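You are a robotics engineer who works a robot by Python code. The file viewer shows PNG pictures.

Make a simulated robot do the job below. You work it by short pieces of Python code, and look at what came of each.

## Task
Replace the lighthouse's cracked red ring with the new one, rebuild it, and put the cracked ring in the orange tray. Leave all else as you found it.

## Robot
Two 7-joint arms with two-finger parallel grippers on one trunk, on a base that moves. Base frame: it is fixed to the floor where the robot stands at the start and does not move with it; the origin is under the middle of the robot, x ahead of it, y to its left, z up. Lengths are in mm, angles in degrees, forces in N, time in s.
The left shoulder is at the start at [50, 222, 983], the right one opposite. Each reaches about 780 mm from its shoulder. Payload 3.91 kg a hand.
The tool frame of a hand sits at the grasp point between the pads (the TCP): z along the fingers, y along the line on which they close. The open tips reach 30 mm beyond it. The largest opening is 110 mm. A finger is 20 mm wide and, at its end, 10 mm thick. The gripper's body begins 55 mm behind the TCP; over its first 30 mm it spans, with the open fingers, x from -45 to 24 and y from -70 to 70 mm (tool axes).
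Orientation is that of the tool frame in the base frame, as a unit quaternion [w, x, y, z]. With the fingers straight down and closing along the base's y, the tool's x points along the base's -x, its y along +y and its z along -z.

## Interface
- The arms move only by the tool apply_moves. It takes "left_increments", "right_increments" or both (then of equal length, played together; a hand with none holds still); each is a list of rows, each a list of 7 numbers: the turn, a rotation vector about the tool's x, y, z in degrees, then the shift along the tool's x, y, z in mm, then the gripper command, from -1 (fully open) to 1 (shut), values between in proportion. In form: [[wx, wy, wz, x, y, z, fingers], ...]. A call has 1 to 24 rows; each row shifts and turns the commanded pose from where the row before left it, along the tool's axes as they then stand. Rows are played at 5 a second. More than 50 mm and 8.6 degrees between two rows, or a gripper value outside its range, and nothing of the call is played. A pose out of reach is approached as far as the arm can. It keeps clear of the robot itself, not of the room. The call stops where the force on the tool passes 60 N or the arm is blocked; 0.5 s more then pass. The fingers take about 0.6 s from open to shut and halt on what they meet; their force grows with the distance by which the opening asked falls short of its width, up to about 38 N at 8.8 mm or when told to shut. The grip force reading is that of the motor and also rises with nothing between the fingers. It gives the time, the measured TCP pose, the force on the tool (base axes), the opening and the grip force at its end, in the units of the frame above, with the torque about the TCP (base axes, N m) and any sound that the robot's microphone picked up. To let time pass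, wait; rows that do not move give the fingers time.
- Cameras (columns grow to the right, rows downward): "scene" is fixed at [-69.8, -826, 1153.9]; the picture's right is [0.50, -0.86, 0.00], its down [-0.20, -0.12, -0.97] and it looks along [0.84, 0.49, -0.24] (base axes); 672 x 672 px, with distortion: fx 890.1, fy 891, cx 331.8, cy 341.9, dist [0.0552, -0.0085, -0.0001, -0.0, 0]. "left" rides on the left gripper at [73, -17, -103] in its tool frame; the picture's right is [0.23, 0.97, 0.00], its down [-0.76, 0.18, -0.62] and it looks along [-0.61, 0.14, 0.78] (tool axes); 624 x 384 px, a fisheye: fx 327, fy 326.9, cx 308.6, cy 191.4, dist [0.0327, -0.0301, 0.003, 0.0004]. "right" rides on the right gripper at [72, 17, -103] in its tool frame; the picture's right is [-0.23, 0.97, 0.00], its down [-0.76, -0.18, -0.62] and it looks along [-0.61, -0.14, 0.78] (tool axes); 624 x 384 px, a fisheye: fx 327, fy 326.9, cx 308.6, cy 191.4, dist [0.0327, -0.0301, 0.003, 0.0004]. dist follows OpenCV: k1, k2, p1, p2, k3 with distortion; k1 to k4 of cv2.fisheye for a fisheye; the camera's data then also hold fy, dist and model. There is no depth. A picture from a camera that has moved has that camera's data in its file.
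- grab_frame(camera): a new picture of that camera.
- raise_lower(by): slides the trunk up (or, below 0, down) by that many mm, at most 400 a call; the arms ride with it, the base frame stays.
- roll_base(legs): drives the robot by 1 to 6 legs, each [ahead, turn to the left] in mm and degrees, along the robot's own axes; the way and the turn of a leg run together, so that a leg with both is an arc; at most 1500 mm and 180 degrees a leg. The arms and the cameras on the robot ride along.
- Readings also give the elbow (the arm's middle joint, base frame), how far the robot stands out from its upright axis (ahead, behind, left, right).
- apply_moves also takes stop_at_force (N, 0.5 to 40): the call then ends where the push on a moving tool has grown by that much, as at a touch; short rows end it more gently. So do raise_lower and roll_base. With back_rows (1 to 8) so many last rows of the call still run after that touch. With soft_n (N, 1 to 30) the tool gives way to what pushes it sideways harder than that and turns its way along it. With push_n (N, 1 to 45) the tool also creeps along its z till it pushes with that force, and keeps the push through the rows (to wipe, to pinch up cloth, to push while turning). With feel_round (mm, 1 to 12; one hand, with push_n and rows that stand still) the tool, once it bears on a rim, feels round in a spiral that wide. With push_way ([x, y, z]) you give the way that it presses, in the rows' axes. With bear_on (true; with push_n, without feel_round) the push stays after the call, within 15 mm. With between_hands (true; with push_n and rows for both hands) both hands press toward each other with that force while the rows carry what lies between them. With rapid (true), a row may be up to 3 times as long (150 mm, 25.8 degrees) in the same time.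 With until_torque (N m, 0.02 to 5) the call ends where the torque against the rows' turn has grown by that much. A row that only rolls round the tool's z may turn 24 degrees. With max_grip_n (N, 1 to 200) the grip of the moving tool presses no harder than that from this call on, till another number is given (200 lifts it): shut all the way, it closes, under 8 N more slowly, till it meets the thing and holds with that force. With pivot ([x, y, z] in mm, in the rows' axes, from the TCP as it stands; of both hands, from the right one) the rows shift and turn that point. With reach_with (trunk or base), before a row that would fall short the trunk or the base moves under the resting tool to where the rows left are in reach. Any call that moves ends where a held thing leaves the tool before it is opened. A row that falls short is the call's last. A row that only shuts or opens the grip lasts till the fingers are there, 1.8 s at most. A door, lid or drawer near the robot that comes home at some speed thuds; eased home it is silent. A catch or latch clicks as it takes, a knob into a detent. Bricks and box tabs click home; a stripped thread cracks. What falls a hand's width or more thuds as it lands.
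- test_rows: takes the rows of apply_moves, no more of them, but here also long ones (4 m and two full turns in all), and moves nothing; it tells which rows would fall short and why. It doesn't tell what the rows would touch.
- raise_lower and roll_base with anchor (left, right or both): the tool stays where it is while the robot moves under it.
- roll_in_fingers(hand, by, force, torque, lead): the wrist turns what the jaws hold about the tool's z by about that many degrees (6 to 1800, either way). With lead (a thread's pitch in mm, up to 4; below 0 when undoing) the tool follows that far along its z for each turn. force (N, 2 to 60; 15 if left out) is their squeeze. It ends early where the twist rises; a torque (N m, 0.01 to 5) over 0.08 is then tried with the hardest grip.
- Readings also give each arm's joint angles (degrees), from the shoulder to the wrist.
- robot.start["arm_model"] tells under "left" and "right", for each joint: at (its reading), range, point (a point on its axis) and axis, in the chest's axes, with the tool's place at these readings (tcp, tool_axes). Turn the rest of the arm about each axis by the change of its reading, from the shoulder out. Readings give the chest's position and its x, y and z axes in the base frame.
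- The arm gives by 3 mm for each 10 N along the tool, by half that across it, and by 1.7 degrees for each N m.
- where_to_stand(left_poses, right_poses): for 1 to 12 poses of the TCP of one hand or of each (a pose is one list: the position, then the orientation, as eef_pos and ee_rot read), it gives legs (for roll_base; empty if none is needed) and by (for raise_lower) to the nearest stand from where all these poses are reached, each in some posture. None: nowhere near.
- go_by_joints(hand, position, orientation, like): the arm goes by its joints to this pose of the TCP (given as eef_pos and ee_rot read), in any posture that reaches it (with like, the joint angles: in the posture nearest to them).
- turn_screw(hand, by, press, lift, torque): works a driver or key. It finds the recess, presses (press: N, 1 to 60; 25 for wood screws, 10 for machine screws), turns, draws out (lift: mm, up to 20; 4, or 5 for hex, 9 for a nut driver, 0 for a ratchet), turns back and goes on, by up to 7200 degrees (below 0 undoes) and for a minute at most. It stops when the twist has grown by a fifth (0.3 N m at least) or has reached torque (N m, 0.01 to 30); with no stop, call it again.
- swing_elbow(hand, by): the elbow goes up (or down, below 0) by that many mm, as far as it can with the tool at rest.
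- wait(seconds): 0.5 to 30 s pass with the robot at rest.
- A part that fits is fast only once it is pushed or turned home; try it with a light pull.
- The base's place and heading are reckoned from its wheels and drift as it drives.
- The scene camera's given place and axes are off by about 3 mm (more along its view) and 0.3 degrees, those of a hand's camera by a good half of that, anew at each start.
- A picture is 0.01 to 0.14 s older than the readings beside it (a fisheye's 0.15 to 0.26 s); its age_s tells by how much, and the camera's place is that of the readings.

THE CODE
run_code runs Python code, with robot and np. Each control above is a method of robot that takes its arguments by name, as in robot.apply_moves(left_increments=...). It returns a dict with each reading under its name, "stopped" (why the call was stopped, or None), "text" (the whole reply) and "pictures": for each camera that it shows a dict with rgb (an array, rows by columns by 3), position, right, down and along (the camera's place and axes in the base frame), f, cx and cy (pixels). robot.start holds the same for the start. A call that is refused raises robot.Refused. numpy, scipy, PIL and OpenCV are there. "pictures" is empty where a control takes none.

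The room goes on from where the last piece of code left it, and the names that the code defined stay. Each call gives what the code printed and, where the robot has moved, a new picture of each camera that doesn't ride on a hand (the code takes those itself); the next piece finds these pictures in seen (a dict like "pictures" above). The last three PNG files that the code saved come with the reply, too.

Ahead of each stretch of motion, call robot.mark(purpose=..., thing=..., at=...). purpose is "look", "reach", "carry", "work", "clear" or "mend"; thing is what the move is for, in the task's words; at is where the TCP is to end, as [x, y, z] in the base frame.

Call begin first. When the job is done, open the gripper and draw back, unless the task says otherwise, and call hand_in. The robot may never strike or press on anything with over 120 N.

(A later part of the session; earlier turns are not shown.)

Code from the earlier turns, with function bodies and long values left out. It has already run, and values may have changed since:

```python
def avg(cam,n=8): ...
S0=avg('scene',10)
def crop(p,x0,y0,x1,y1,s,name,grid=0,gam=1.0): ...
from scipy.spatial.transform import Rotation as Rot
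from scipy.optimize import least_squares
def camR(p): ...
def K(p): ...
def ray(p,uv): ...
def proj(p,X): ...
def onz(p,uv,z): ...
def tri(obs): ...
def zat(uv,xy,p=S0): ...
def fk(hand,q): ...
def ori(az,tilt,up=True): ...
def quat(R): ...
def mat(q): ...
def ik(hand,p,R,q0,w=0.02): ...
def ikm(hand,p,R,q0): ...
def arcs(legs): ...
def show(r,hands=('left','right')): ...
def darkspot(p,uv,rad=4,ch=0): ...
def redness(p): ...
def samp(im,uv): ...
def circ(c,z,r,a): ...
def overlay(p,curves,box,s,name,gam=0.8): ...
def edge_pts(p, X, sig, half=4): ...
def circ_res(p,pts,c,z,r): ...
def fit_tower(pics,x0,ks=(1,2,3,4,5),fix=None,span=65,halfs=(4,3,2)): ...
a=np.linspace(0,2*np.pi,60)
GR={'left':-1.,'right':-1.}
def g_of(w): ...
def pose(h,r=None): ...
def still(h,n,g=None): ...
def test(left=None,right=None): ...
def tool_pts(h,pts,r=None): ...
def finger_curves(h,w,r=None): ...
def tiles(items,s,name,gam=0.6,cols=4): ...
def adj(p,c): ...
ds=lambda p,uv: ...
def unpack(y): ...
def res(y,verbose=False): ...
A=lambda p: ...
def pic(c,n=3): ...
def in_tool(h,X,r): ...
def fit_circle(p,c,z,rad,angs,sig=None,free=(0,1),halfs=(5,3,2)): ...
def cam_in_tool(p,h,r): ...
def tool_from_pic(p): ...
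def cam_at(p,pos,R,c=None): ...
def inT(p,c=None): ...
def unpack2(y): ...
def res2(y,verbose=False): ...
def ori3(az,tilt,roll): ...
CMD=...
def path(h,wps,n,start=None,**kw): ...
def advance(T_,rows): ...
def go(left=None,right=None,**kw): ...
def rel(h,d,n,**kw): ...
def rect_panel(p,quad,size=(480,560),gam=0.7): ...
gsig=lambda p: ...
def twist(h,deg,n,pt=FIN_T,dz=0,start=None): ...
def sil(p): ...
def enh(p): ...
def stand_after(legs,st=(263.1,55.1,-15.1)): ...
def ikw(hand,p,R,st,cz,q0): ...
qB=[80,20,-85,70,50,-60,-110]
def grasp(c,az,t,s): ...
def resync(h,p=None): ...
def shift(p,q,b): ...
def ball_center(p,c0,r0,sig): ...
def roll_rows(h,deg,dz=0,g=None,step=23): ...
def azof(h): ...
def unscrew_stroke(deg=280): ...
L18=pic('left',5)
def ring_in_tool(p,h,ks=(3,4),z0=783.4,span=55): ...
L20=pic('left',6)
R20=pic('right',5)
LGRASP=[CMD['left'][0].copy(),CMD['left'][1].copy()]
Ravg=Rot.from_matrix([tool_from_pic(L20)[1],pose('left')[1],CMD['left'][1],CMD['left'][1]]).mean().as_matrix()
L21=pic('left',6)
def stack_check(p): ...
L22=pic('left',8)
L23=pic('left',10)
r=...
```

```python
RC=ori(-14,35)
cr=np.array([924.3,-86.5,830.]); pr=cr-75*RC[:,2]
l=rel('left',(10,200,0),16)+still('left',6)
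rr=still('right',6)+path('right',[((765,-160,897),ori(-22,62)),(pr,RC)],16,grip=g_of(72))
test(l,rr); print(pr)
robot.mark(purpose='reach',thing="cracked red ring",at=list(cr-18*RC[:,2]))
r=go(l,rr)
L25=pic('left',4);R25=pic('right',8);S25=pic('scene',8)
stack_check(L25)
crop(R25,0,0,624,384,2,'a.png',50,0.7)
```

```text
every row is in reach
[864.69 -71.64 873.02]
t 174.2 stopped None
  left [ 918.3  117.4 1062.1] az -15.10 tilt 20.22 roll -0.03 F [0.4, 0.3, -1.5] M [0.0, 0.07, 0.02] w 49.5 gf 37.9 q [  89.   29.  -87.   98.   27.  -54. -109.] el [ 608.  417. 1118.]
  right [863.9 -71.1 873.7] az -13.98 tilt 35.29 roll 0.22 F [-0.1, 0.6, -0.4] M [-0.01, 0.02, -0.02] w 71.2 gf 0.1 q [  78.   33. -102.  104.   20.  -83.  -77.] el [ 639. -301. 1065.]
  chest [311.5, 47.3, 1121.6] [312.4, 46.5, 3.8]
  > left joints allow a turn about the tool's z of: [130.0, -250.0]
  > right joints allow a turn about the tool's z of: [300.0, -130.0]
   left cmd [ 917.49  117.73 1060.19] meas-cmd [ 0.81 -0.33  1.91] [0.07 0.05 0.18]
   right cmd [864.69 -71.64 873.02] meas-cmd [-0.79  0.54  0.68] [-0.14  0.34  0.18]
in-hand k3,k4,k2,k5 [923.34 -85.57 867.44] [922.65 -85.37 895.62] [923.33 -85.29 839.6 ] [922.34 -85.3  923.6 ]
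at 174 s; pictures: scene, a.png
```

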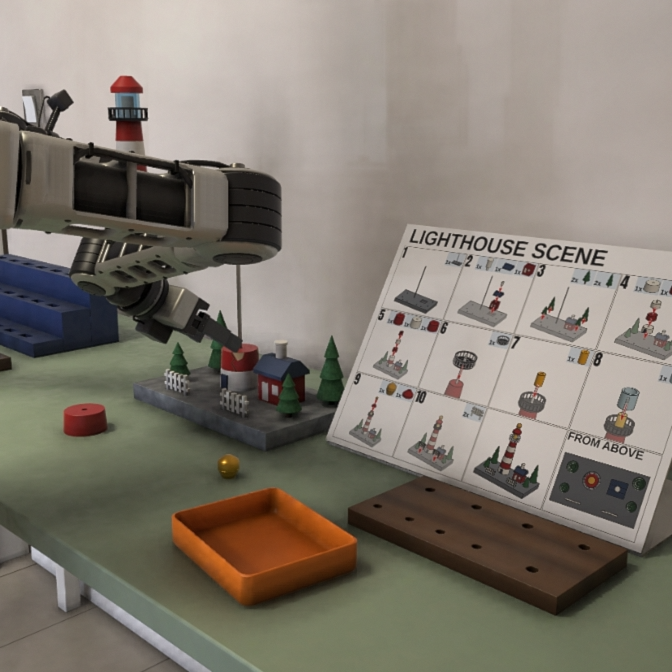

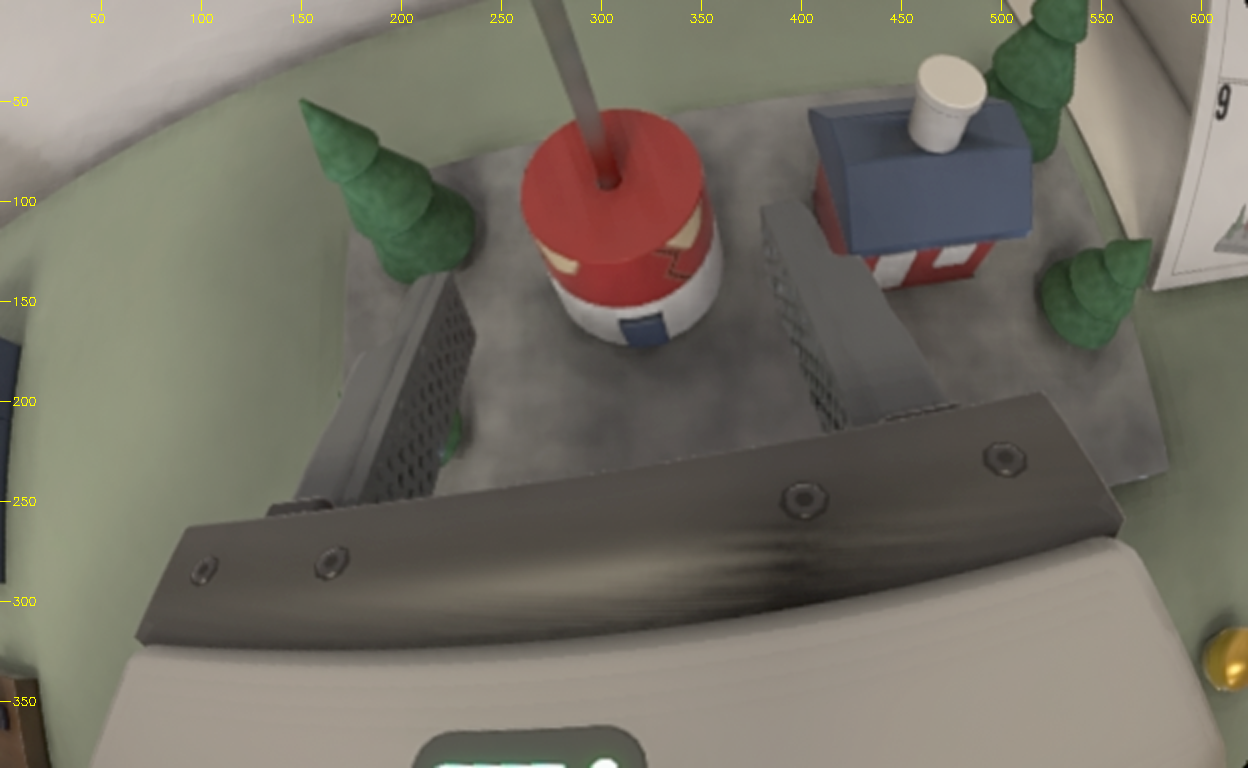

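```python
rsig=lambda p:p['rgb'][...,0].astype(float)-p['rgb'][...,1]
def fit_ring(p,c,ztop,rt=25.5,rb=27.5,top=[(95,165),(195,265)],bot=[(-60,60)],front=None,free=(0,1,2),halfs=(6,3,2),name=None,box=None):
    y=np.array([c[0],c[1],ztop,0.],float); sig=rsig(p); free=list(free)
    for half in halfs:
        a0=np.arctan2(p['position'][1]-y[1],p['position'][0]-y[0]); E=[]
        for arcs_,dz,rad,sg in ((top,0,rt,sig),(bot,-28,rb,sig),(front or [],0,rt,p['rgb'][...,0].astype(float))):
            for a1,a2 in arcs_:
                e=edge_pts(p,circ(y[:2],y[2]+dz,rad+y[3],a0+np.radians(np.linspace(a1,a2,max(6,int(abs(a2-a1)/4))))),sg,half)
                if len(e)>1:E.append((e,dz,rad))
        def f(v):
            yy=y.copy(); yy[free]=v; return np.concatenate([circ_res(p,e,yy[:2],yy[2]+dz,rad+yy[3]) for e,dz,rad in E])
        s=least_squares(f,y[free],loss='soft_l1',f_scale=0.3); y[free]=s.x
    if name: overlay(p,[circ(y[:2],y[2],rt+y[3],a),circ(y[:2],y[2]-28,rb+y[3],a),circ(y[:2],y[2],3.6,a[::4])],box,6,name,0.7)
    return y,round(float(np.sqrt(np.mean(s.fun**2))),2)
p=cam_at(R25,*CMD['right'])
y,e=fit_ring(p,(924,-86),839.5,name='a.png',box=(240,30,390,190));print(y,e)
print(fit_ring(p,(924,-86),839.5,free=(0,1,3)))
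cr=np.array([y[0],y[1],830.]) if np.hypot(y[0]-924.3,y[1]+86.5)<3 else None
print(cr)
```

```text
[923.98 -87.76 840.32   0.  ] 0.1
(array([924.51, -87.81, 839.5 ,   0.17]), 0.09)
[923.98 -87.76 830.  ]
at 174 s; pictures: a.png
```

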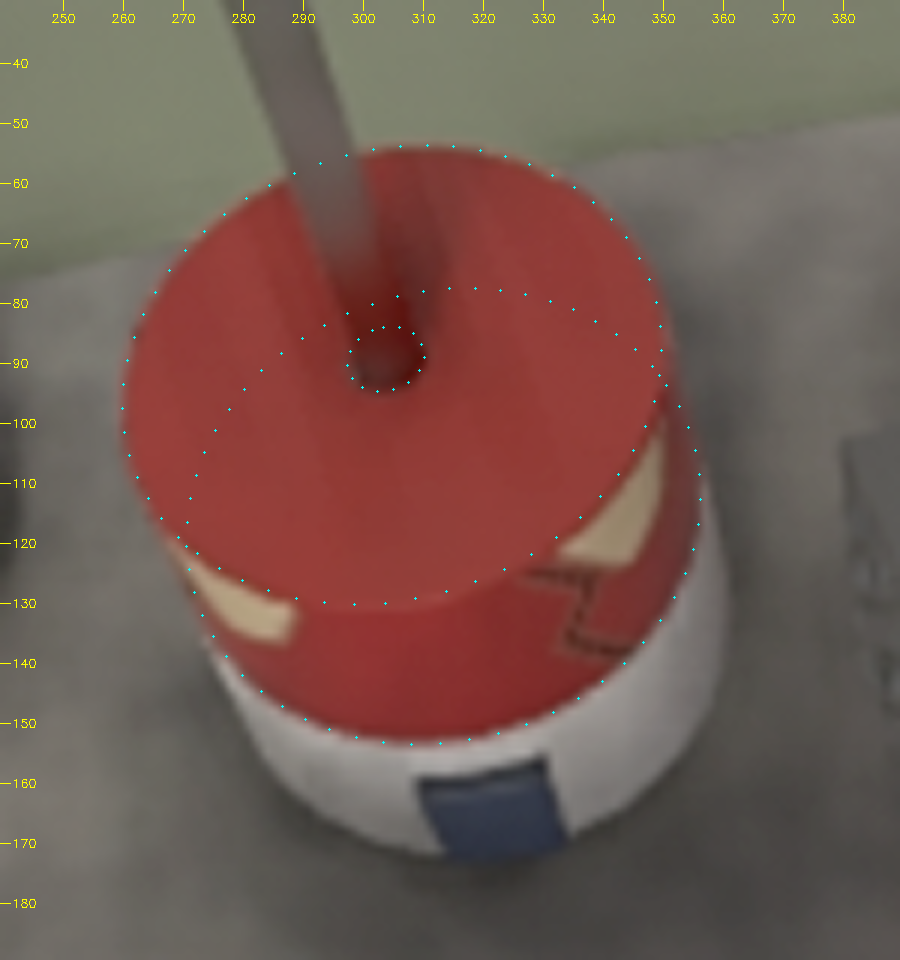

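```python
cr=np.array([924.1,-87.7,830.3])
r=go(right=path('right',[(cr-18*RC[:,2],RC)],7,grip=g_of(68)))
R26=pic('right',6); p=cam_at(R26,*CMD['right'])
y,e=fit_ring(p,(924,-87.7),840,top=[(110,160),(200,250)],bot=[(-55,55)],name='a.png',box=(220,70,400,240));print(y,e)
ty=CMD['right'][1].T@(y[:3]-CMD['right'][0]);print(ty)
if abs(ty[1])<2.5 and abs(y[2]-840)<2.5:
    r=go(right=[[0,0,0,0,float(ty[1]),0,g_of(60)]]+still('right',1,1.)+still('right',3,1.),max_grip_n=30); print(r.get('right_mean force'))
    R27=pic('right',8); RGRASP=[CMD['right'][0].copy(),CMD['right'][1].copy()]
    print(fit_ring(cam_at(R27,*RGRASP),y[:2],840,top=[(120,160),(200,240)],bot=[(-50,50)],name='b.png',box=(220,70,400,240)))
```

```text
t 176.1 stopped None
  left [ 918.4  117.6 1062. ] az -15.03 tilt 20.21 roll 0.04 F [-0.4, -0.2, -1.8] M [0.02, 0.02, -0.01] w 49.5 gf 37.7 q [  89.   29.  -87.   98.   27.  -54. -109.] el [ 608.  417. 1118.]
  right [909.9 -85.1 839.6] az -14.20 tilt 35.49 roll 0.30 F [0.1, -0.1, 0.1] M [0.0, 0.01, 0.02] w 68.3 gf 0.1 q [  76.   31. -104.   91.   19.  -72.  -78.] el [ 643. -287. 1054.]
  chest [310.0, 48.0, 1121.2] [312.4, 46.5, 3.8]
  > right joints allow a turn about the tool's z of: [310.0, -120.0]
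   left cmd [ 917.49  117.73 1060.19] meas-cmd [ 0.91 -0.13  1.81] [0.01 0.06 0.27]
   right cmd [909.79 -84.13 840.62] meas-cmd [ 0.11 -0.97 -1.02] [-0.17  0.55  0.01]
[923.32 -87.   841.32   0.  ] 0.11
[ 8.5  -0.49 10.92]
t 177.7 stopped None
  left [ 918.4  117.6 1062. ] az -15.03 tilt 20.21 roll 0.04 F [1.0, 0.7, -1.2] M [0.0, 0.06, 0.01] w 49.5 gf 37.8 q [  89.   29.  -87.   98.   27.  -54. -109.] el [ 608.  417. 1118.]
  right [910.8 -83.7 839.9] az -13.85 tilt 35.31 roll 0.12 F [-0.2, 0.1, 0.4] M [0.06, -0.03, -0.01] w 53.5 gf 27.6 q [  76.   30. -104.   91.   19.  -72.  -78.] el [ 643. -287. 1054.]
  chest [310.0, 48.0, 1121.2] [312.4, 46.5, 3.8]
  > right joints allow a turn about the tool's z of: [310.0, -120.0]
   left cmd [ 917.49  117.73 1060.19] meas-cmd [ 0.91 -0.13  1.81] [0.01 0.06 0.27]
   right cmd [909.91 -83.66 840.62] meas-cmd [ 0.89 -0.04 -0.72] [-0.04  0.33  0.23]
[0.34, 0.02, 0.0]
(array([923.35, -87.16, 841.34,   0.  ]), 0.13)
at 178 s; pictures: scene, a.png, b.png
```

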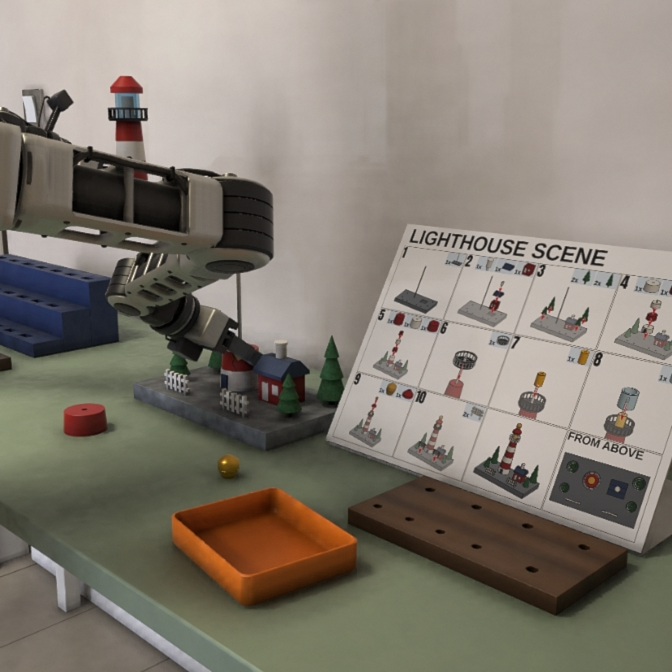

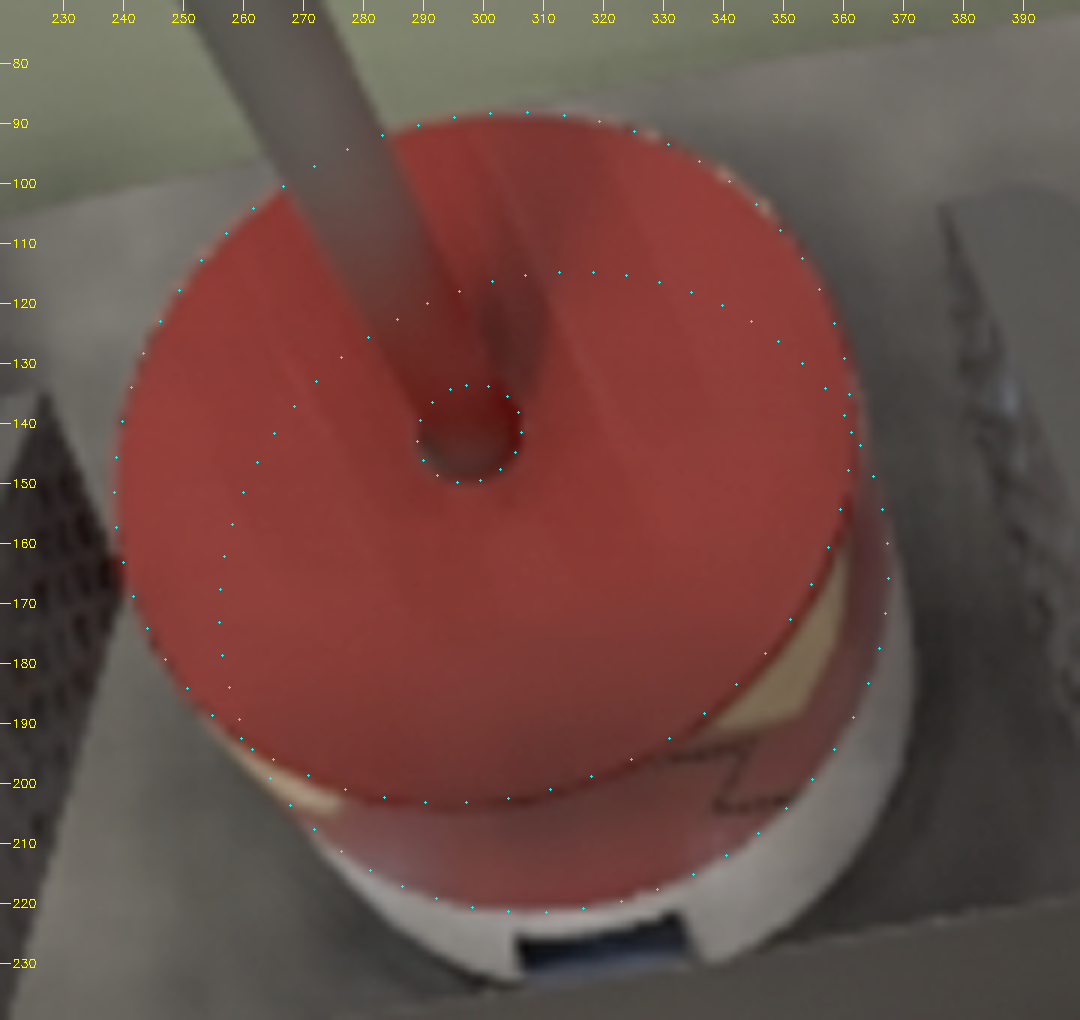

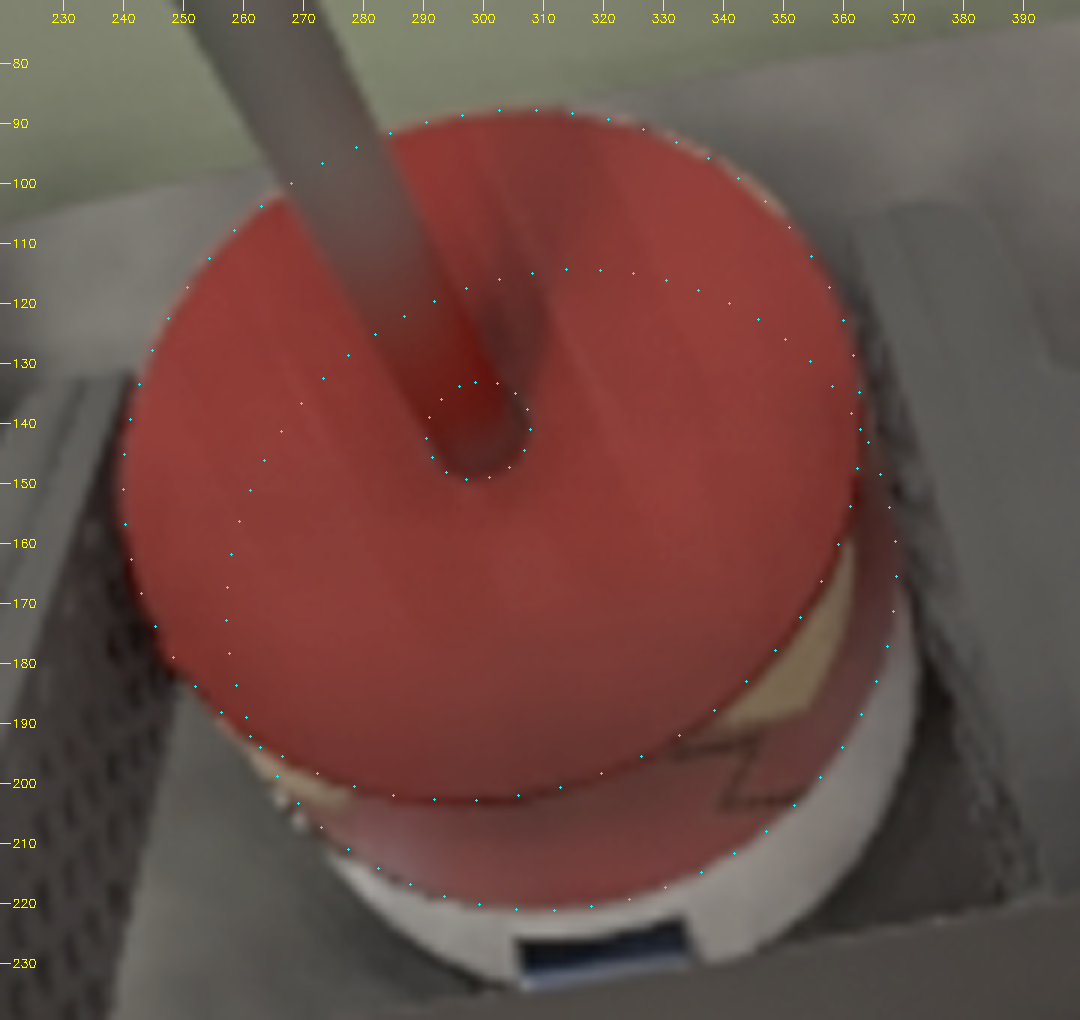

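```python
Rs=[tool_from_pic(R25)[1],tool_from_pic(R26)[1],tool_from_pic(R27)[1],pose('right')[1],CMD['right'][1]]
Ravg=Rot.from_matrix(Rs).mean().as_matrix();print(np.degrees(Rot.from_matrix(Ravg@CMD['right'][1].T).as_rotvec())); CMD['right'][1]=Ravg; RGRASP[1]=Ravg
test(right=rel('right',(0,0,235),10))
robot.mark(purpose='carry',thing="cracked red ring",at=[535,-380,790])
r=go(right=rel('right',(0,0,178),26)+[],stop_at_force=7) if False else go(right=rel('right',(0,0,178),22)+still('right',2),stop_at_force=7)
print(r.get('right_mean force'))
R28=pic('right',12);S28=pic('scene',8);C28=[CMD['right'][0].copy(),CMD['right'][1].copy()]
crop(R28,265,105,335,170,14,'a.png',10,0.7)
print(fit_ring(cam_at(R28,*RGRASP),(923.3,-87.1),841,top=[(120,240)],bot=[(-50,50)],name='b.png',box=(220,70,400,240)))
```

```text
[-0.1   0.38  0.21]
every row is in reach
t 185.7 stopped None
  left [ 918.5  117.6 1061.9] az -15.03 tilt 20.21 roll 0.04 F [0.8, 0.3, -0.8] M [0.01, 0.08, -0.02] w 49.5 gf 38.1 q [  89.   29.  -88.   98.   26.  -54. -109.] el [ 607.  418. 1121.]
  right [ 910.3  -82.  1017.8] az -14.04 tilt 35.30 roll 0.17 F [0.1, -0.5, -1.1] M [-0.02, 0.02, 0.0] w 53.5 gf 28.3 q [ 94.  35. -94. 101.  38. -83. -92.] el [ 641. -308. 1139.]
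  chest [310.8, 46.9, 1122.7] [312.4, 46.5, 3.8]
  > right joints allow a turn about the tool's z of: [340.0, -110.0]
   left cmd [ 917.49  117.73 1060.19] meas-cmd [ 1.01 -0.13  1.71] [0.01 0.06 0.27]
   right cmd [ 909.91  -83.66 1018.62] meas-cmd [ 0.39  1.66 -0.82] [ 0.01 -0.04 -0.13]
[0.07, 0.35, -0.95]
(array([923.2 , -87.15, 841.33,   0.  ]), 0.17)
at 186 s; pictures: scene, a.png, b.png
```

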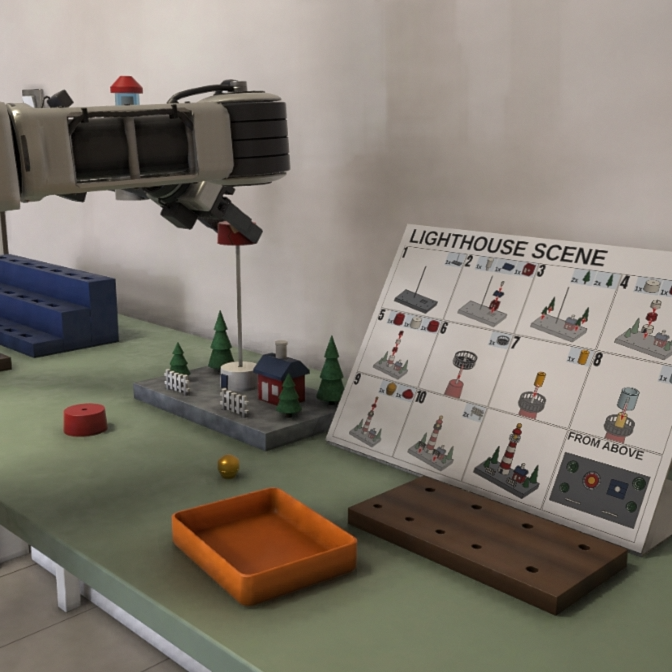

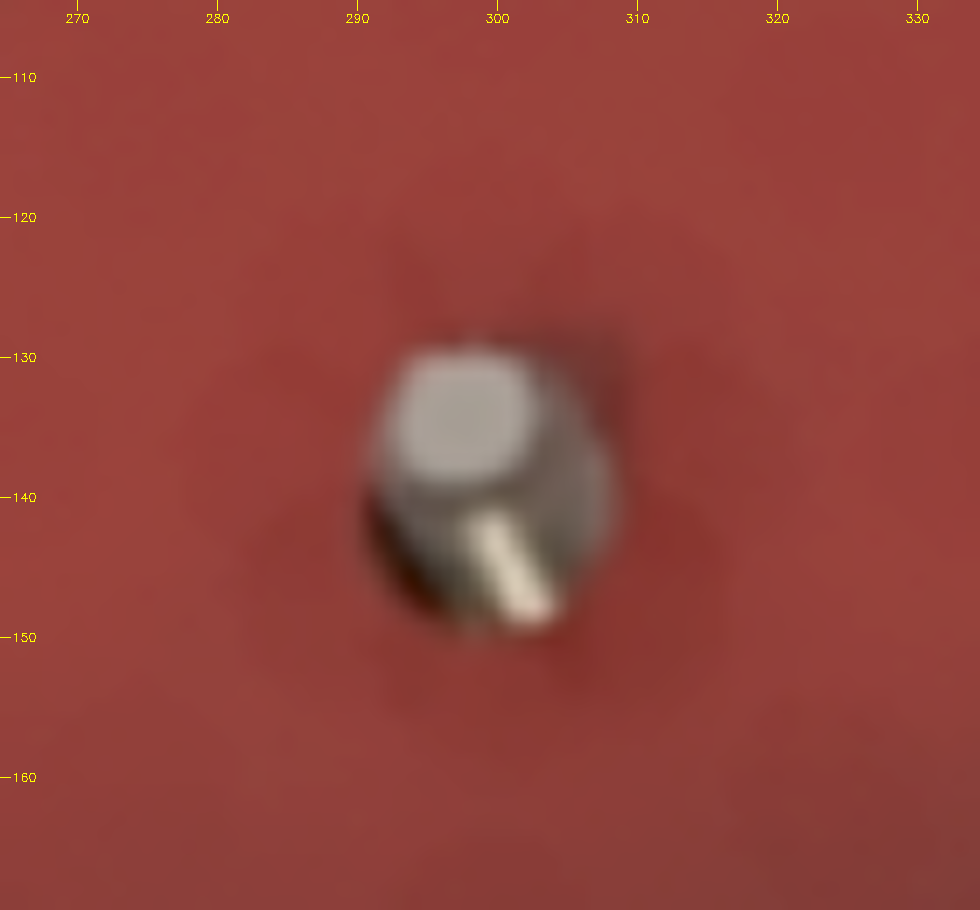

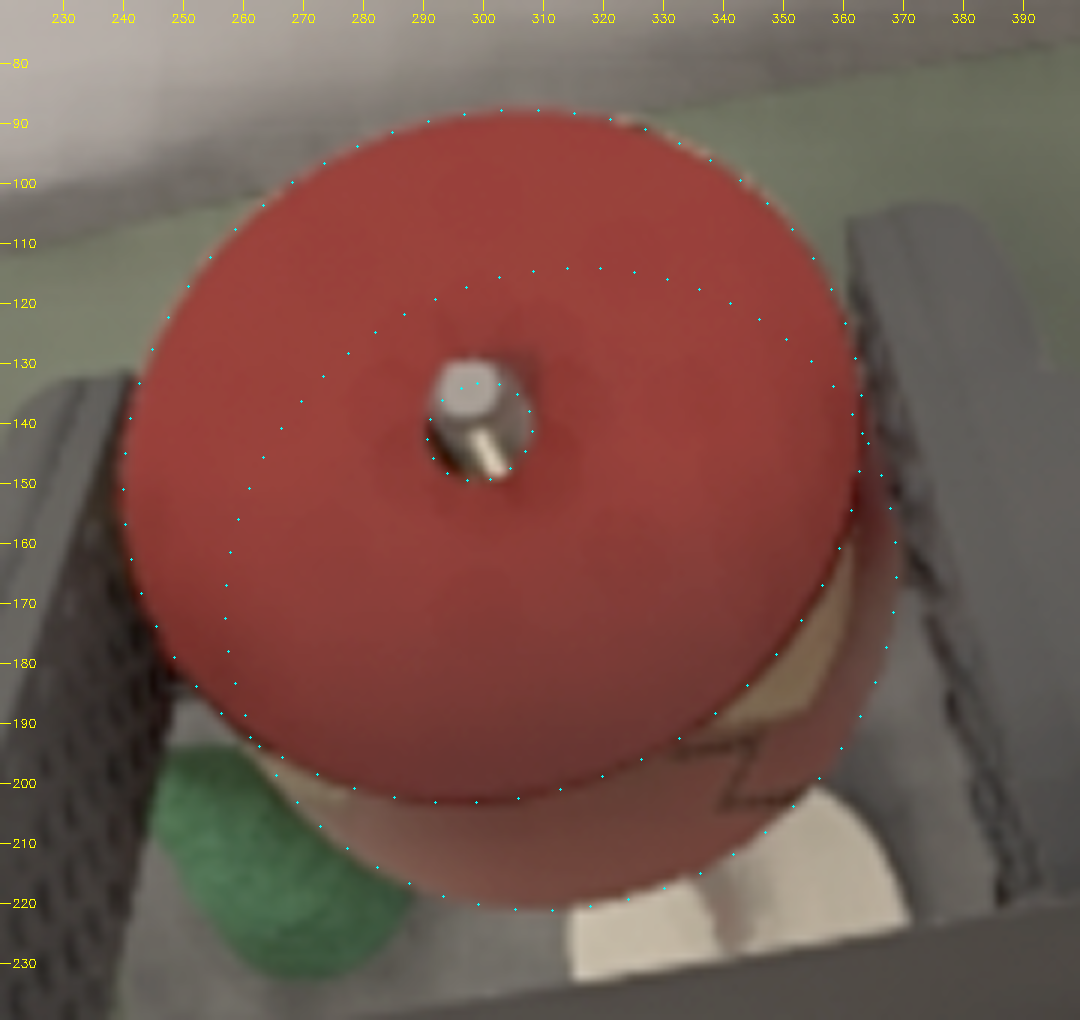

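```python
tr=onz(A(S0),[(172,514),(273,487),(357,540),(244,577)],786.5);print(tr,tr.mean(0))
p=cam_at(R20,*tool_from_pic(R20));print(onz(p,[(493,53),(619,17),(503,190)],786.5))
print('new ring',onz(A(S0),(83.9,408.9),787))
TR=tr.mean(0)[:2]
RY=ori(-42,35)
ringc=RGRASP[1].T@(np.array([923.25,-87.15,813.3])-RGRASP[0]); print('ring bottom centre in tool',ringc)
pt=np.r_[TR,761.]-RY@ringc
r1=rel('right',(0,0,46),5,ease=False); st=tuple(advance(CMD['right'],r1))
r2=path('right',[(st[0]+[-60,-35,6],ori(-17,35.3)),((660,-290,960),ori(-30,35.3)),(pt+[8,6,80],RY),(pt+[0,0,14],RY)],22,start=st)
test(right=r2)
print(pt,np.abs(np.array(r2)[:,3:6]).max())
q,e,el,sw=ikw('right',pt,RY,(316,49.5,3.8),1122,qB);print(q,e,el,sw)
```

```text
[[ 534.81 -290.89  786.5 ]
 [ 637.58 -338.7   786.5 ]
 [ 577.36 -471.54  786.5 ]
 [ 471.15 -422.61  786.5 ]] [ 555.23 -380.93  786.5 ]
[[ 633.53 -344.1   786.5 ]
 [ 587.   -457.93  786.5 ]
 [ 528.2  -294.96  786.5 ]]
new ring [723.22  18.2  787.  ]
ring bottom centre in tool [-14.31   0.12  27.05]
right hand would fall short: row 10, 11, 12, 13, 14, 15, 16, 17 (row 10: joint 4 at its end (1 is at the shoulder); short by 10.0 mm and 0.0 degrees; another posture of the arm reaches the last pose; with reach_with the robot looks for a place from which the rows are in reach)
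[ 544.94 -371.51  788.24] 32.07274984208775
[ -4.63  89.96 -73.76 137.47 -26.38 -88.61 -37.73] 0.015384271983525363 [ 400.33 -468.64 1102.21] 249.84075301159962
at 186 s; pictures: scene
```

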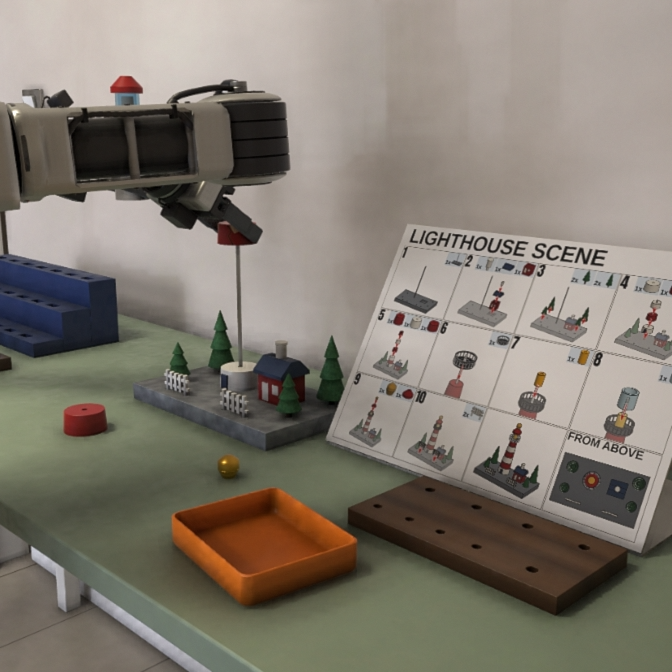

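```python
TR=np.array([553.,-383.])
ta=np.radians(-25); tu=np.array([np.cos(ta),np.sin(ta)]); tv=np.array([np.sin(ta),-np.cos(ta)])
for az in (-15,-25):
    RY=ori(az,35.3); pt=np.r_[TR+6*tu+14*tv,761.]-RY@ringc
    for dz in (0,45):
        q,e,el,sw=ikw('right',pt+[0,0,dz],RY,(316,49.5,3.8),1122,[0,90,-74,137,-26,-88,-37]);print(az,dz,q.round(),round(e,1),el.round(),round(sw))
RY=ori(-22,35.3); pt=np.r_[TR+6*tu+14*tv,761.]-RY@ringc
wp=[(st[0]+[-55,-40,0],ori(-15,35.3)),((715,-290,915),ori(-19,35.3)),((600,-385,850),RY),(pt+[3,-1,44],RY),(pt+[0,0,14],RY)]
r2=path('right',wp,19,start=st)
test(right=r1+r2); print(pt,np.linalg.norm(np.array(r2)[:,3:6],axis=1).round())
T_=st
for x in r2:
    T_=advance(T_,[x]); w_=T_[0]-190*T_[1][:,2]; print((T_[0]+T_[1]@ringc).round(),round(np.linalg.norm(w_-[375.5,-171,1122])),end=' | ')
```

```text
-15 0 [ -6. 102. -84. 129. -57. -68. -27.] 0.0 [ 403. -466. 1164.] 289
-15 45 [ -3. 112. -87. 136. -58. -66. -25.] 0.0 [ 402. -455. 1214.] 256
-25 0 [ -5.  99. -82. 132. -45. -73. -31.] 0.0 [ 401. -468. 1150.] 273
-25 45 [ -1. 109. -86. 140. -45. -72. -29.] 0.0 [ 399. -459. 1200.] 238
every row is in reach
[ 539.77 -392.94  788.31] [11. 17. 22. 25. 29. 34. 41. 46. 48. 46. 43. 44. 41. 35. 32. 33. 15. 16.
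 13.]
[ 914.  -93. 1037.] 397 | [ 900. -103. 1037.] 381 | [ 882. -116. 1037.] 360 | [ 862. -133. 1037.] 338 | [ 843. -153. 1030.] 314 | [ 823. -176. 1014.] 290 | [ 803. -201.  988.] 267 | [ 783. -229.  957.] 248 | [ 762. -256.  925.] 236 | [ 738. -284.  896.] 229 | [ 712. -312.  876.] 224 | [ 684. -341.  858.] 226 | [ 656. -367.  842.] 232 | [ 628. -385.  829.] 237 | [ 599. -393.  819.] 239 | [ 567. -398.  812.] 240 | [ 555. -399.  803.] 246 | [ 553. -399.  788.] 258 | [ 553. -398.  775.] 267 |
at 186 s; pictures: scene
```

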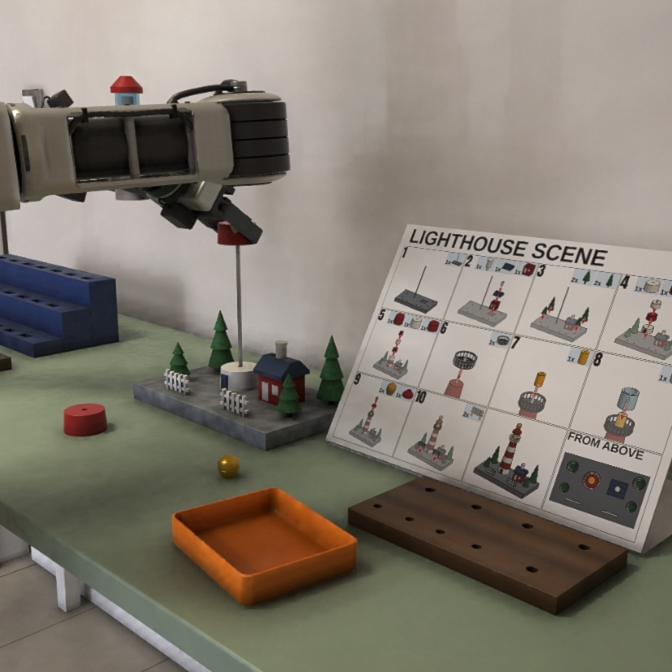

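```python
robot.mark(purpose='carry',thing="cracked red ring",at=list(pt))
r=go(right=r1+r2)
R29=pic('right',4);L29=pic('left',4);stack_check(L29)
crop(R29,0,0,624,384,2,'a.png',50,0.7)
```

```text
t 191.0 stopped None
  left [ 918.4  117.5 1061.8] az -15.10 tilt 20.22 roll -0.03 F [0.2, 0.1, -1.2] M [-0.01, 0.02, 0.01] w 49.5 gf 37.5 q [  89.   29.  -88.   98.   26.  -54. -109.] el [ 607.  418. 1121.]
  right [ 540.2 -391.3  803. ] az -22.21 tilt 35.23 roll 0.10 F [0.3, -0.8, -1.0] M [-0.02, 0.02, 0.0] w 53.5 gf 28.7 q [  60.  111. -137.  134.  -50.  -57.  -44.] el [ 307. -459. 1155.]
  chest [309.4, 48.2, 1122.5] [312.4, 46.5, 3.8]
  > right joints allow a turn about the tool's z of: [220.0, -130.0]
   left cmd [ 917.49  117.73 1060.19] meas-cmd [ 0.91 -0.23  1.61] [0.07 0.05 0.18]
   right cmd [ 539.77 -392.94  802.31] meas-cmd [0.43 1.64 0.69] [-0.12 -0.03 -0.14]
in-hand k3,k4,k2,k5 [923.34 -85.55 867.41] [922.51 -85.27 895.78] [923.28 -85.35 839.6 ] [922.33 -85.28 923.6 ]
at 191 s; pictures: scene, a.png
```

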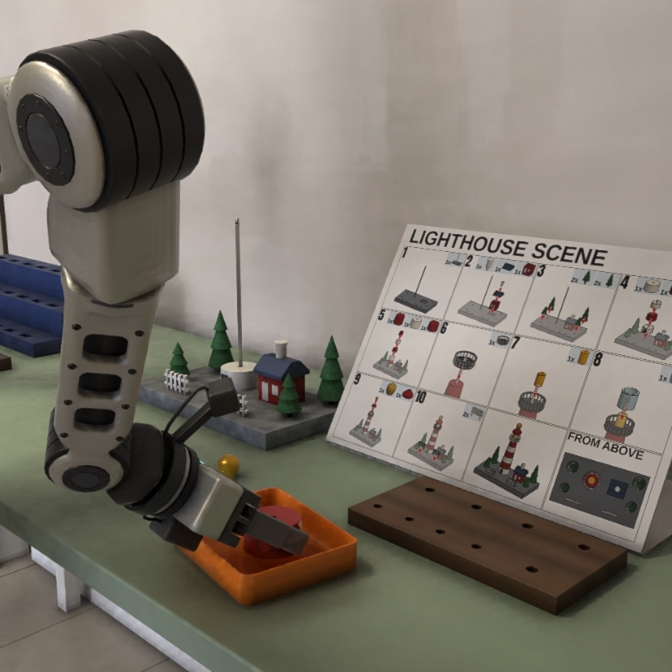

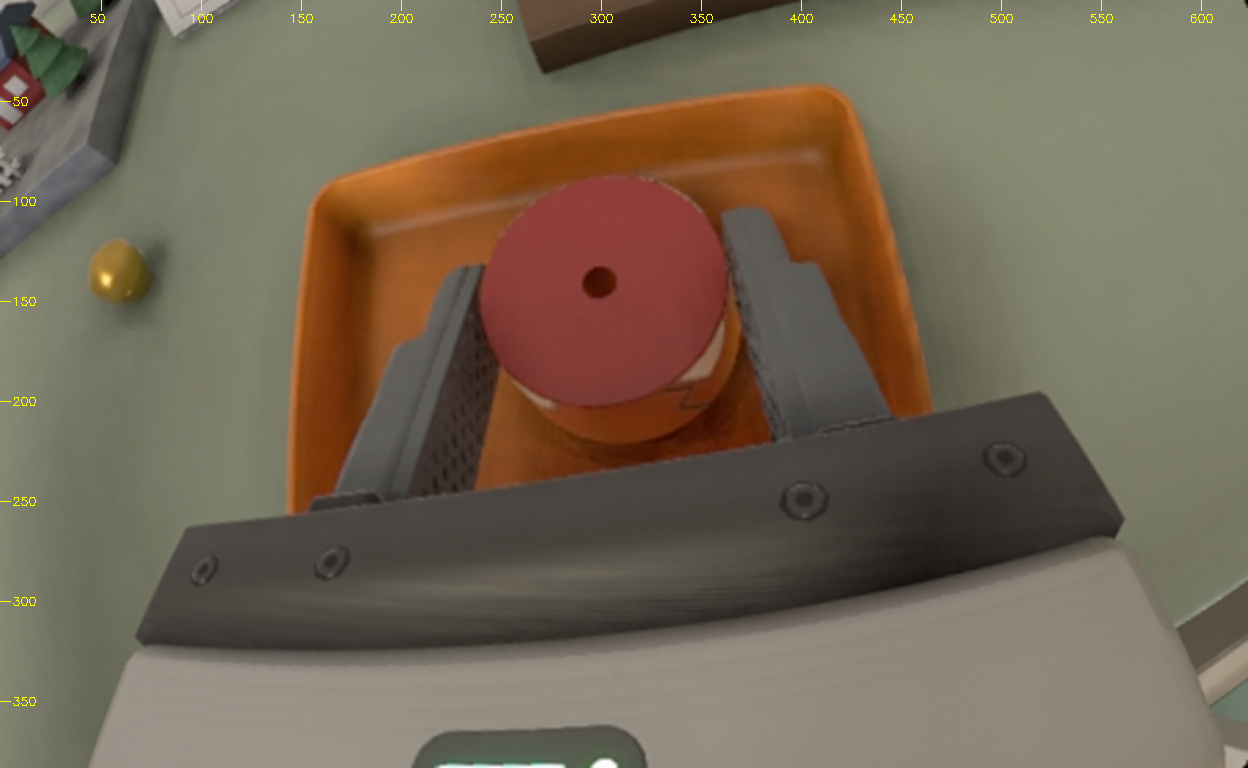

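```python
r=go(right=rel('right',(0,0,-9),2,ease=False)+rel('right',(0,0,-9),6,ease=False),stop_at_force=2.5)
```

```text
t 192.3 stopped stopped in row 4 (right hand): the force on the tool changed by as much as was asked; the commanded pose now lies on the row's line, as far along as the tool got
  left [ 918.4  117.6 1061.8] az -15.03 tilt 20.21 roll 0.04 F [0.5, -0.2, -1.0] M [0.03, 0.07, 0.02] w 49.5 gf 38.4 q [  89.   29.  -88.   98.   26.  -54. -109.] el [ 607.  418. 1121.]
  right [ 540.2 -391.9  794.2] az -22.27 tilt 35.24 roll 0.05 F [-0.3, 1.0, 0.5] M [0.01, 0.01, 0.0] w 53.5 gf 28.0 q [  55.  106. -135.  132.  -50.  -61.  -40.] el [ 330. -467. 1147.]
  chest [310.4, 48.5, 1123.9] [312.4, 46.5, 3.8]
  > right joints allow a turn about the tool's z of: [220.0, -130.0]
  > stopped in row 4 (right hand): the force on the tool changed by as much as was asked; the commanded pose now lies on the row's line, as far along as the tool got
   left cmd [ 917.49  117.73 1060.19] meas-cmd [ 0.91 -0.13  1.61] [0.01 0.06 0.27]
   right cmd [ 540.2 -391.9  794.2] meas-cmd [0. 0. 0.] [-0.06 -0.04 -0.24]
at 192 s; pictures: scene
```

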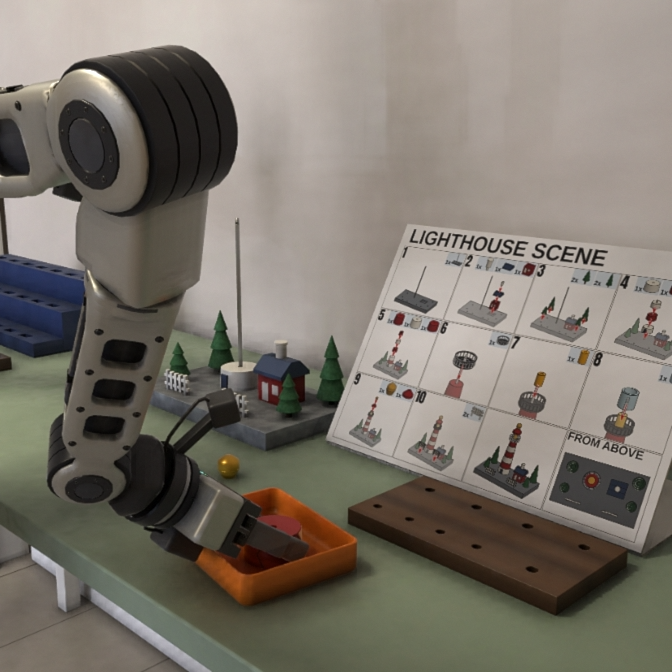

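```python
S30=pic('scene',8);R30=pic('right',6)
crop(S30,130,480,370,620,5,'a.png',20,0.55);crop(R30,130,20,490,270,3,'b.png',20,0.7)
print('tray shift',shift(S0,S30,(300,540,365,590)))
print(tool_from_pic(R30)[0])
```

```text
tray shift (array([1.  , 0.46], dtype=float32), 0.785)
[ 540.55 -390.04  791.85]
at 192 s; pictures: a.png, b.png
```

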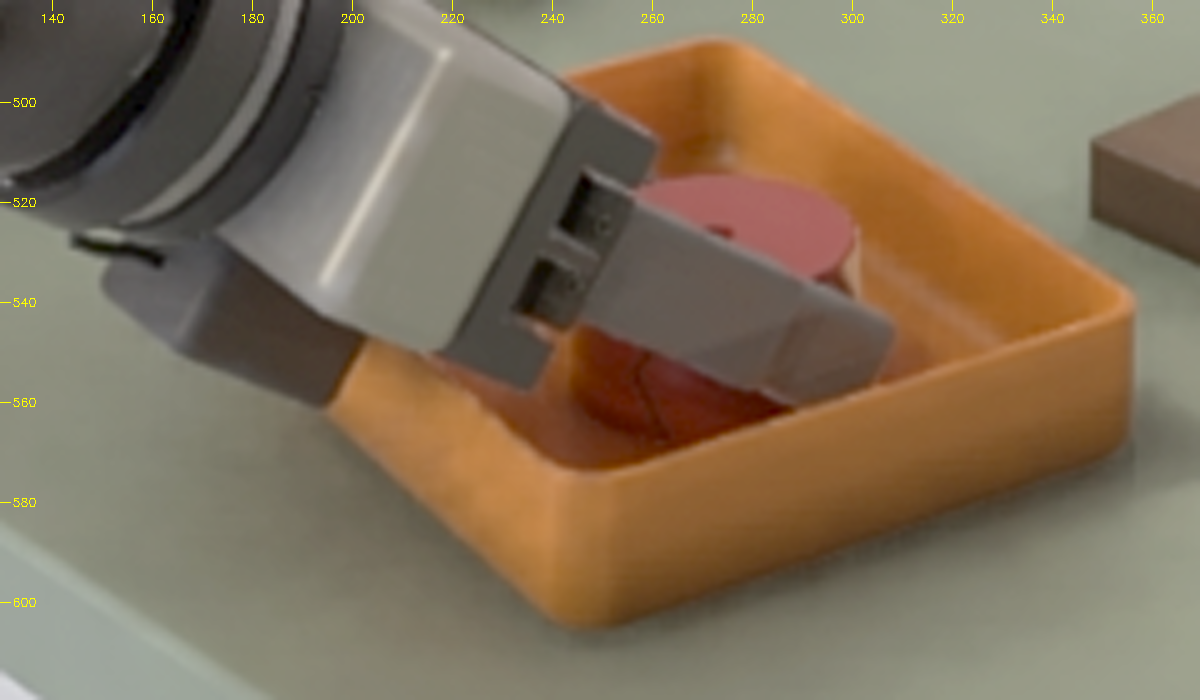

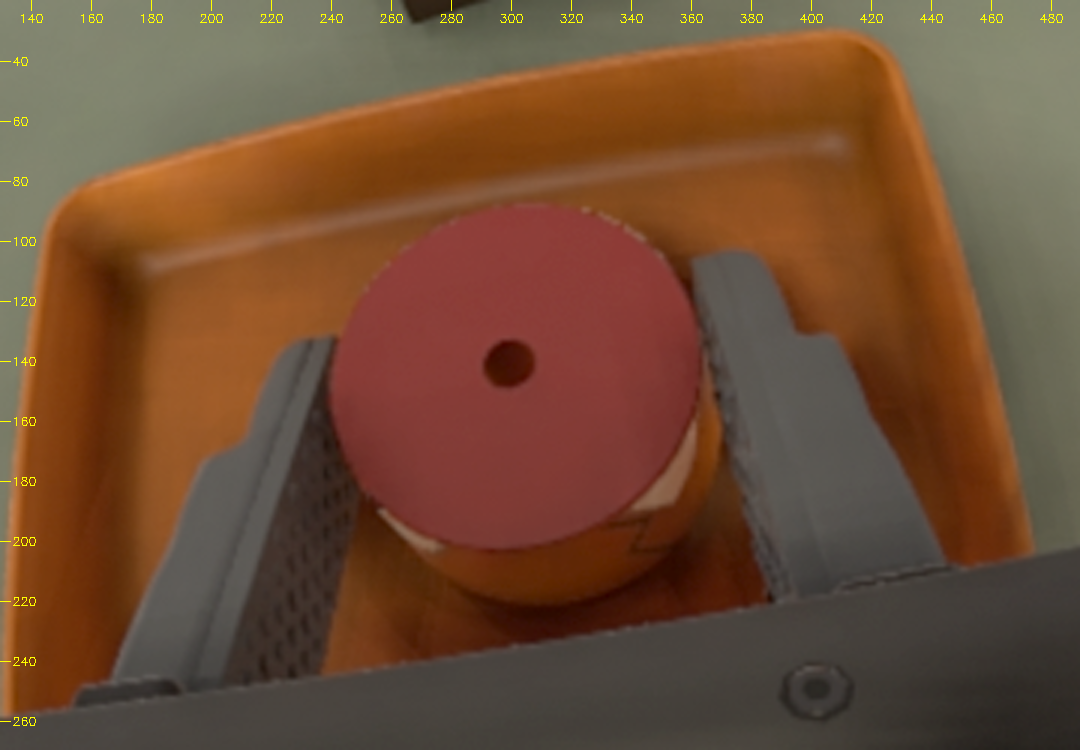

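```python
CMD['right'][0]=np.array([539.8,-392.9,792.7])
r=go(right=rel('right',(0,0,-4),4,ease=False)+still('right',2),stop_at_force=2.5); print(r.get('right_mean force'))
```

```text
t 193.4 stopped stopped in row 3 (right hand): the force on the tool changed by as much as was asked; the commanded pose now lies on the row's line, as far along as the tool got
  left [ 918.5  117.7 1061.9] az -15.03 tilt 20.21 roll 0.04 F [0.5, 0.0, -1.0] M [0.03, 0.0, 0.01] w 49.5 gf 38.1 q [  89.   29.  -88.   98.   26.  -54. -108.] el [ 608.  415. 1120.]
  right [ 540.4 -391.9  794.1] az -22.27 tilt 35.24 roll 0.05 F [-0.1, -0.4, 0.6] M [0.04, -0.02, -0.01] w 53.5 gf 28.1 q [  56.  106. -136.  132.  -50.  -61.  -40.] el [ 333. -462. 1150.]
  chest [311.4, 47.7, 1124.4] [312.4, 46.5, 3.8]
  > right joints allow a turn about the tool's z of: [220.0, -130.0]
  > stopped in row 3 (right hand): the force on the tool changed by as much as was asked; the commanded pose now lies on the row's line, as far along as the tool got
   left cmd [ 917.49  117.73 1060.19] meas-cmd [ 1.01 -0.03  1.71] [0.01 0.06 0.27]
   right cmd [ 540.4 -391.9  794.1] meas-cmd [0. 0. 0.] [-0.06 -0.04 -0.24]
None
at 193 s; pictures: scene
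```

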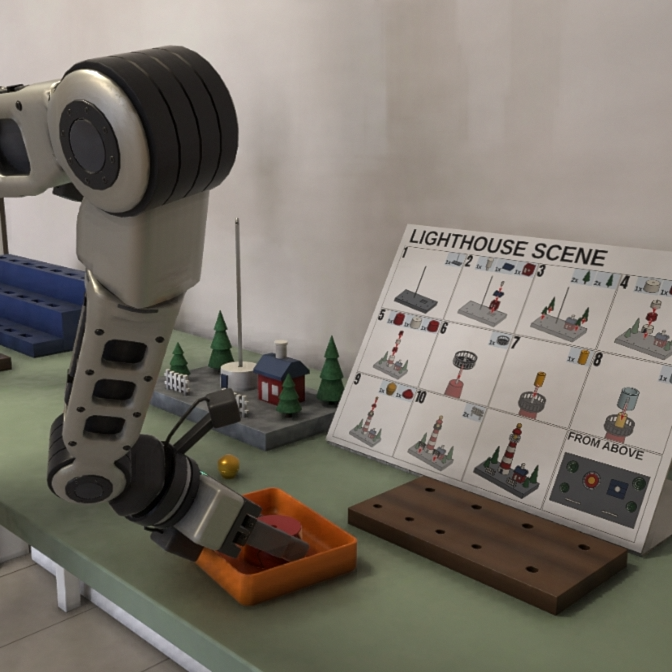

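```python
CMD['right'][0]=np.array([539.8,-392.9,792.7])
RN=ori(10,35.3); nb=np.array([722.5,17.5,761.])
pn=nb-RN@ringc; pre=pn-62*RN[:,2]
r1=[[0,0,0,0,0,0,g_of(60)],[0,0,0,0,0,0,g_of(67)]]; GR['right']=g_of(67)
wp=[((541,-393,822),RY),((575,-385,842),ori(-21,35.3)),((660,-325,846),ori(-15,35.3)),((698,-200,848),ori(-5,35.3)),((680,-70,842),ori(6,35.3)),(pre,RN)]
r2=path('right',wp,22,grip=g_of(76),gspan=(0.3,0.8))
test(right=r1+r2);print(pre,np.linalg.norm(np.array(r2)[:,3:6],axis=1).round())
T_=tuple(CMD['right'])
for x in r2:
    T_=advance(T_,[x]); w_=T_[0]-190*T_[1][:,2]; print(T_[0].round(),round(np.linalg.norm(w_-[375.5,-171,1122])),end=' | ')
```

```text
every row is in reach
[659.05   6.44 824.14] [ 9. 12. 12. 21. 23. 26. 31. 31. 28. 33. 36. 35. 32. 32. 31. 28. 25. 22.
 19. 16. 12.  8.]
[ 540. -393.  802.] 267 | [ 540. -393.  814.] 258 | [ 543. -393.  826.] 249 | [ 559. -389.  837.] 241 | [ 581. -383.  843.] 239 | [ 605. -372.  844.] 240 | [ 630. -355.  845.] 241 | [ 653. -335.  846.] 243 | [ 668. -311.  846.] 241 | [ 681. -281.  847.] 239 | [ 692. -247.  848.] 238 | [ 698. -212.  848.] 236 | [ 697. -180.  848.] 234 | [ 694. -148.  847.] 234 | [ 689. -118.  845.] 235 | [684. -90. 844.] 238 | [679. -66. 842.] 244 | [674. -44. 838.] 250 | [669. -26. 834.] 258 | [665. -12. 830.] 265 | [661.  -1. 826.] 270 | [659.   6. 824.] 274 |
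at 193 s; pictures: scene
```

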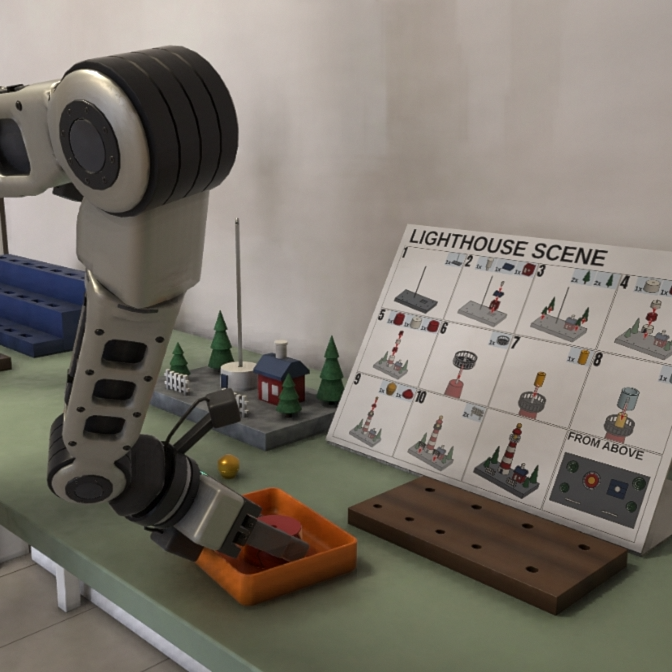

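```python
robot.mark(purpose='reach',thing="new red ring",at=list(pn))
r=go(right=r1+r2)
R31=pic('right',8); p=cam_at(R31,*CMD['right'])
print(proj(p,np.r_[nb[:2],789]))
y,e=fit_ring(p,nb[:2],789,top=[(100,260)],bot=[(-70,70)],halfs=(9,5,3,2),name='b.png',box=(230,30,390,190));print(y,e)
crop(R31,0,0,624,384,2,'a.png',50,0.7)
```

```text
t 199.0 stopped None
  left [ 918.4  117.5 1062. ] az -15.10 tilt 20.22 roll -0.03 F [-0.2, 0.5, -2.0] M [-0.01, 0.04, 0.0] w 49.5 gf 38.0 q [  89.   29.  -88.   98.   26.  -54. -109.] el [ 608.  414. 1117.]
  right [658.4   8.  822.8] az 9.89 tilt 35.12 roll -0.05 F [-0.2, -0.1, 0.1] M [-0.03, 0.01, 0.02] w 75.6 gf 0.0 q [  51.   31. -104.  132.  -12.  -97.  -84.] el [ 586. -296.  952.]
  chest [311.6, 47.7, 1122.5] [312.4, 46.5, 3.8]
  > right joints allow a turn about the tool's z of: [190.0, -140.0]
   left cmd [ 917.49  117.73 1060.19] meas-cmd [ 0.91 -0.23  1.81] [0.07 0.05 0.18]
   right cmd [659.05   6.44 824.14] meas-cmd [-0.65  1.56 -1.34] [ 0.09 -0.17 -0.14]
[301.82  87.23]
[720.03  16.31 788.56   0.  ] 0.09
at 199 s; pictures: scene, b.png, a.png
```

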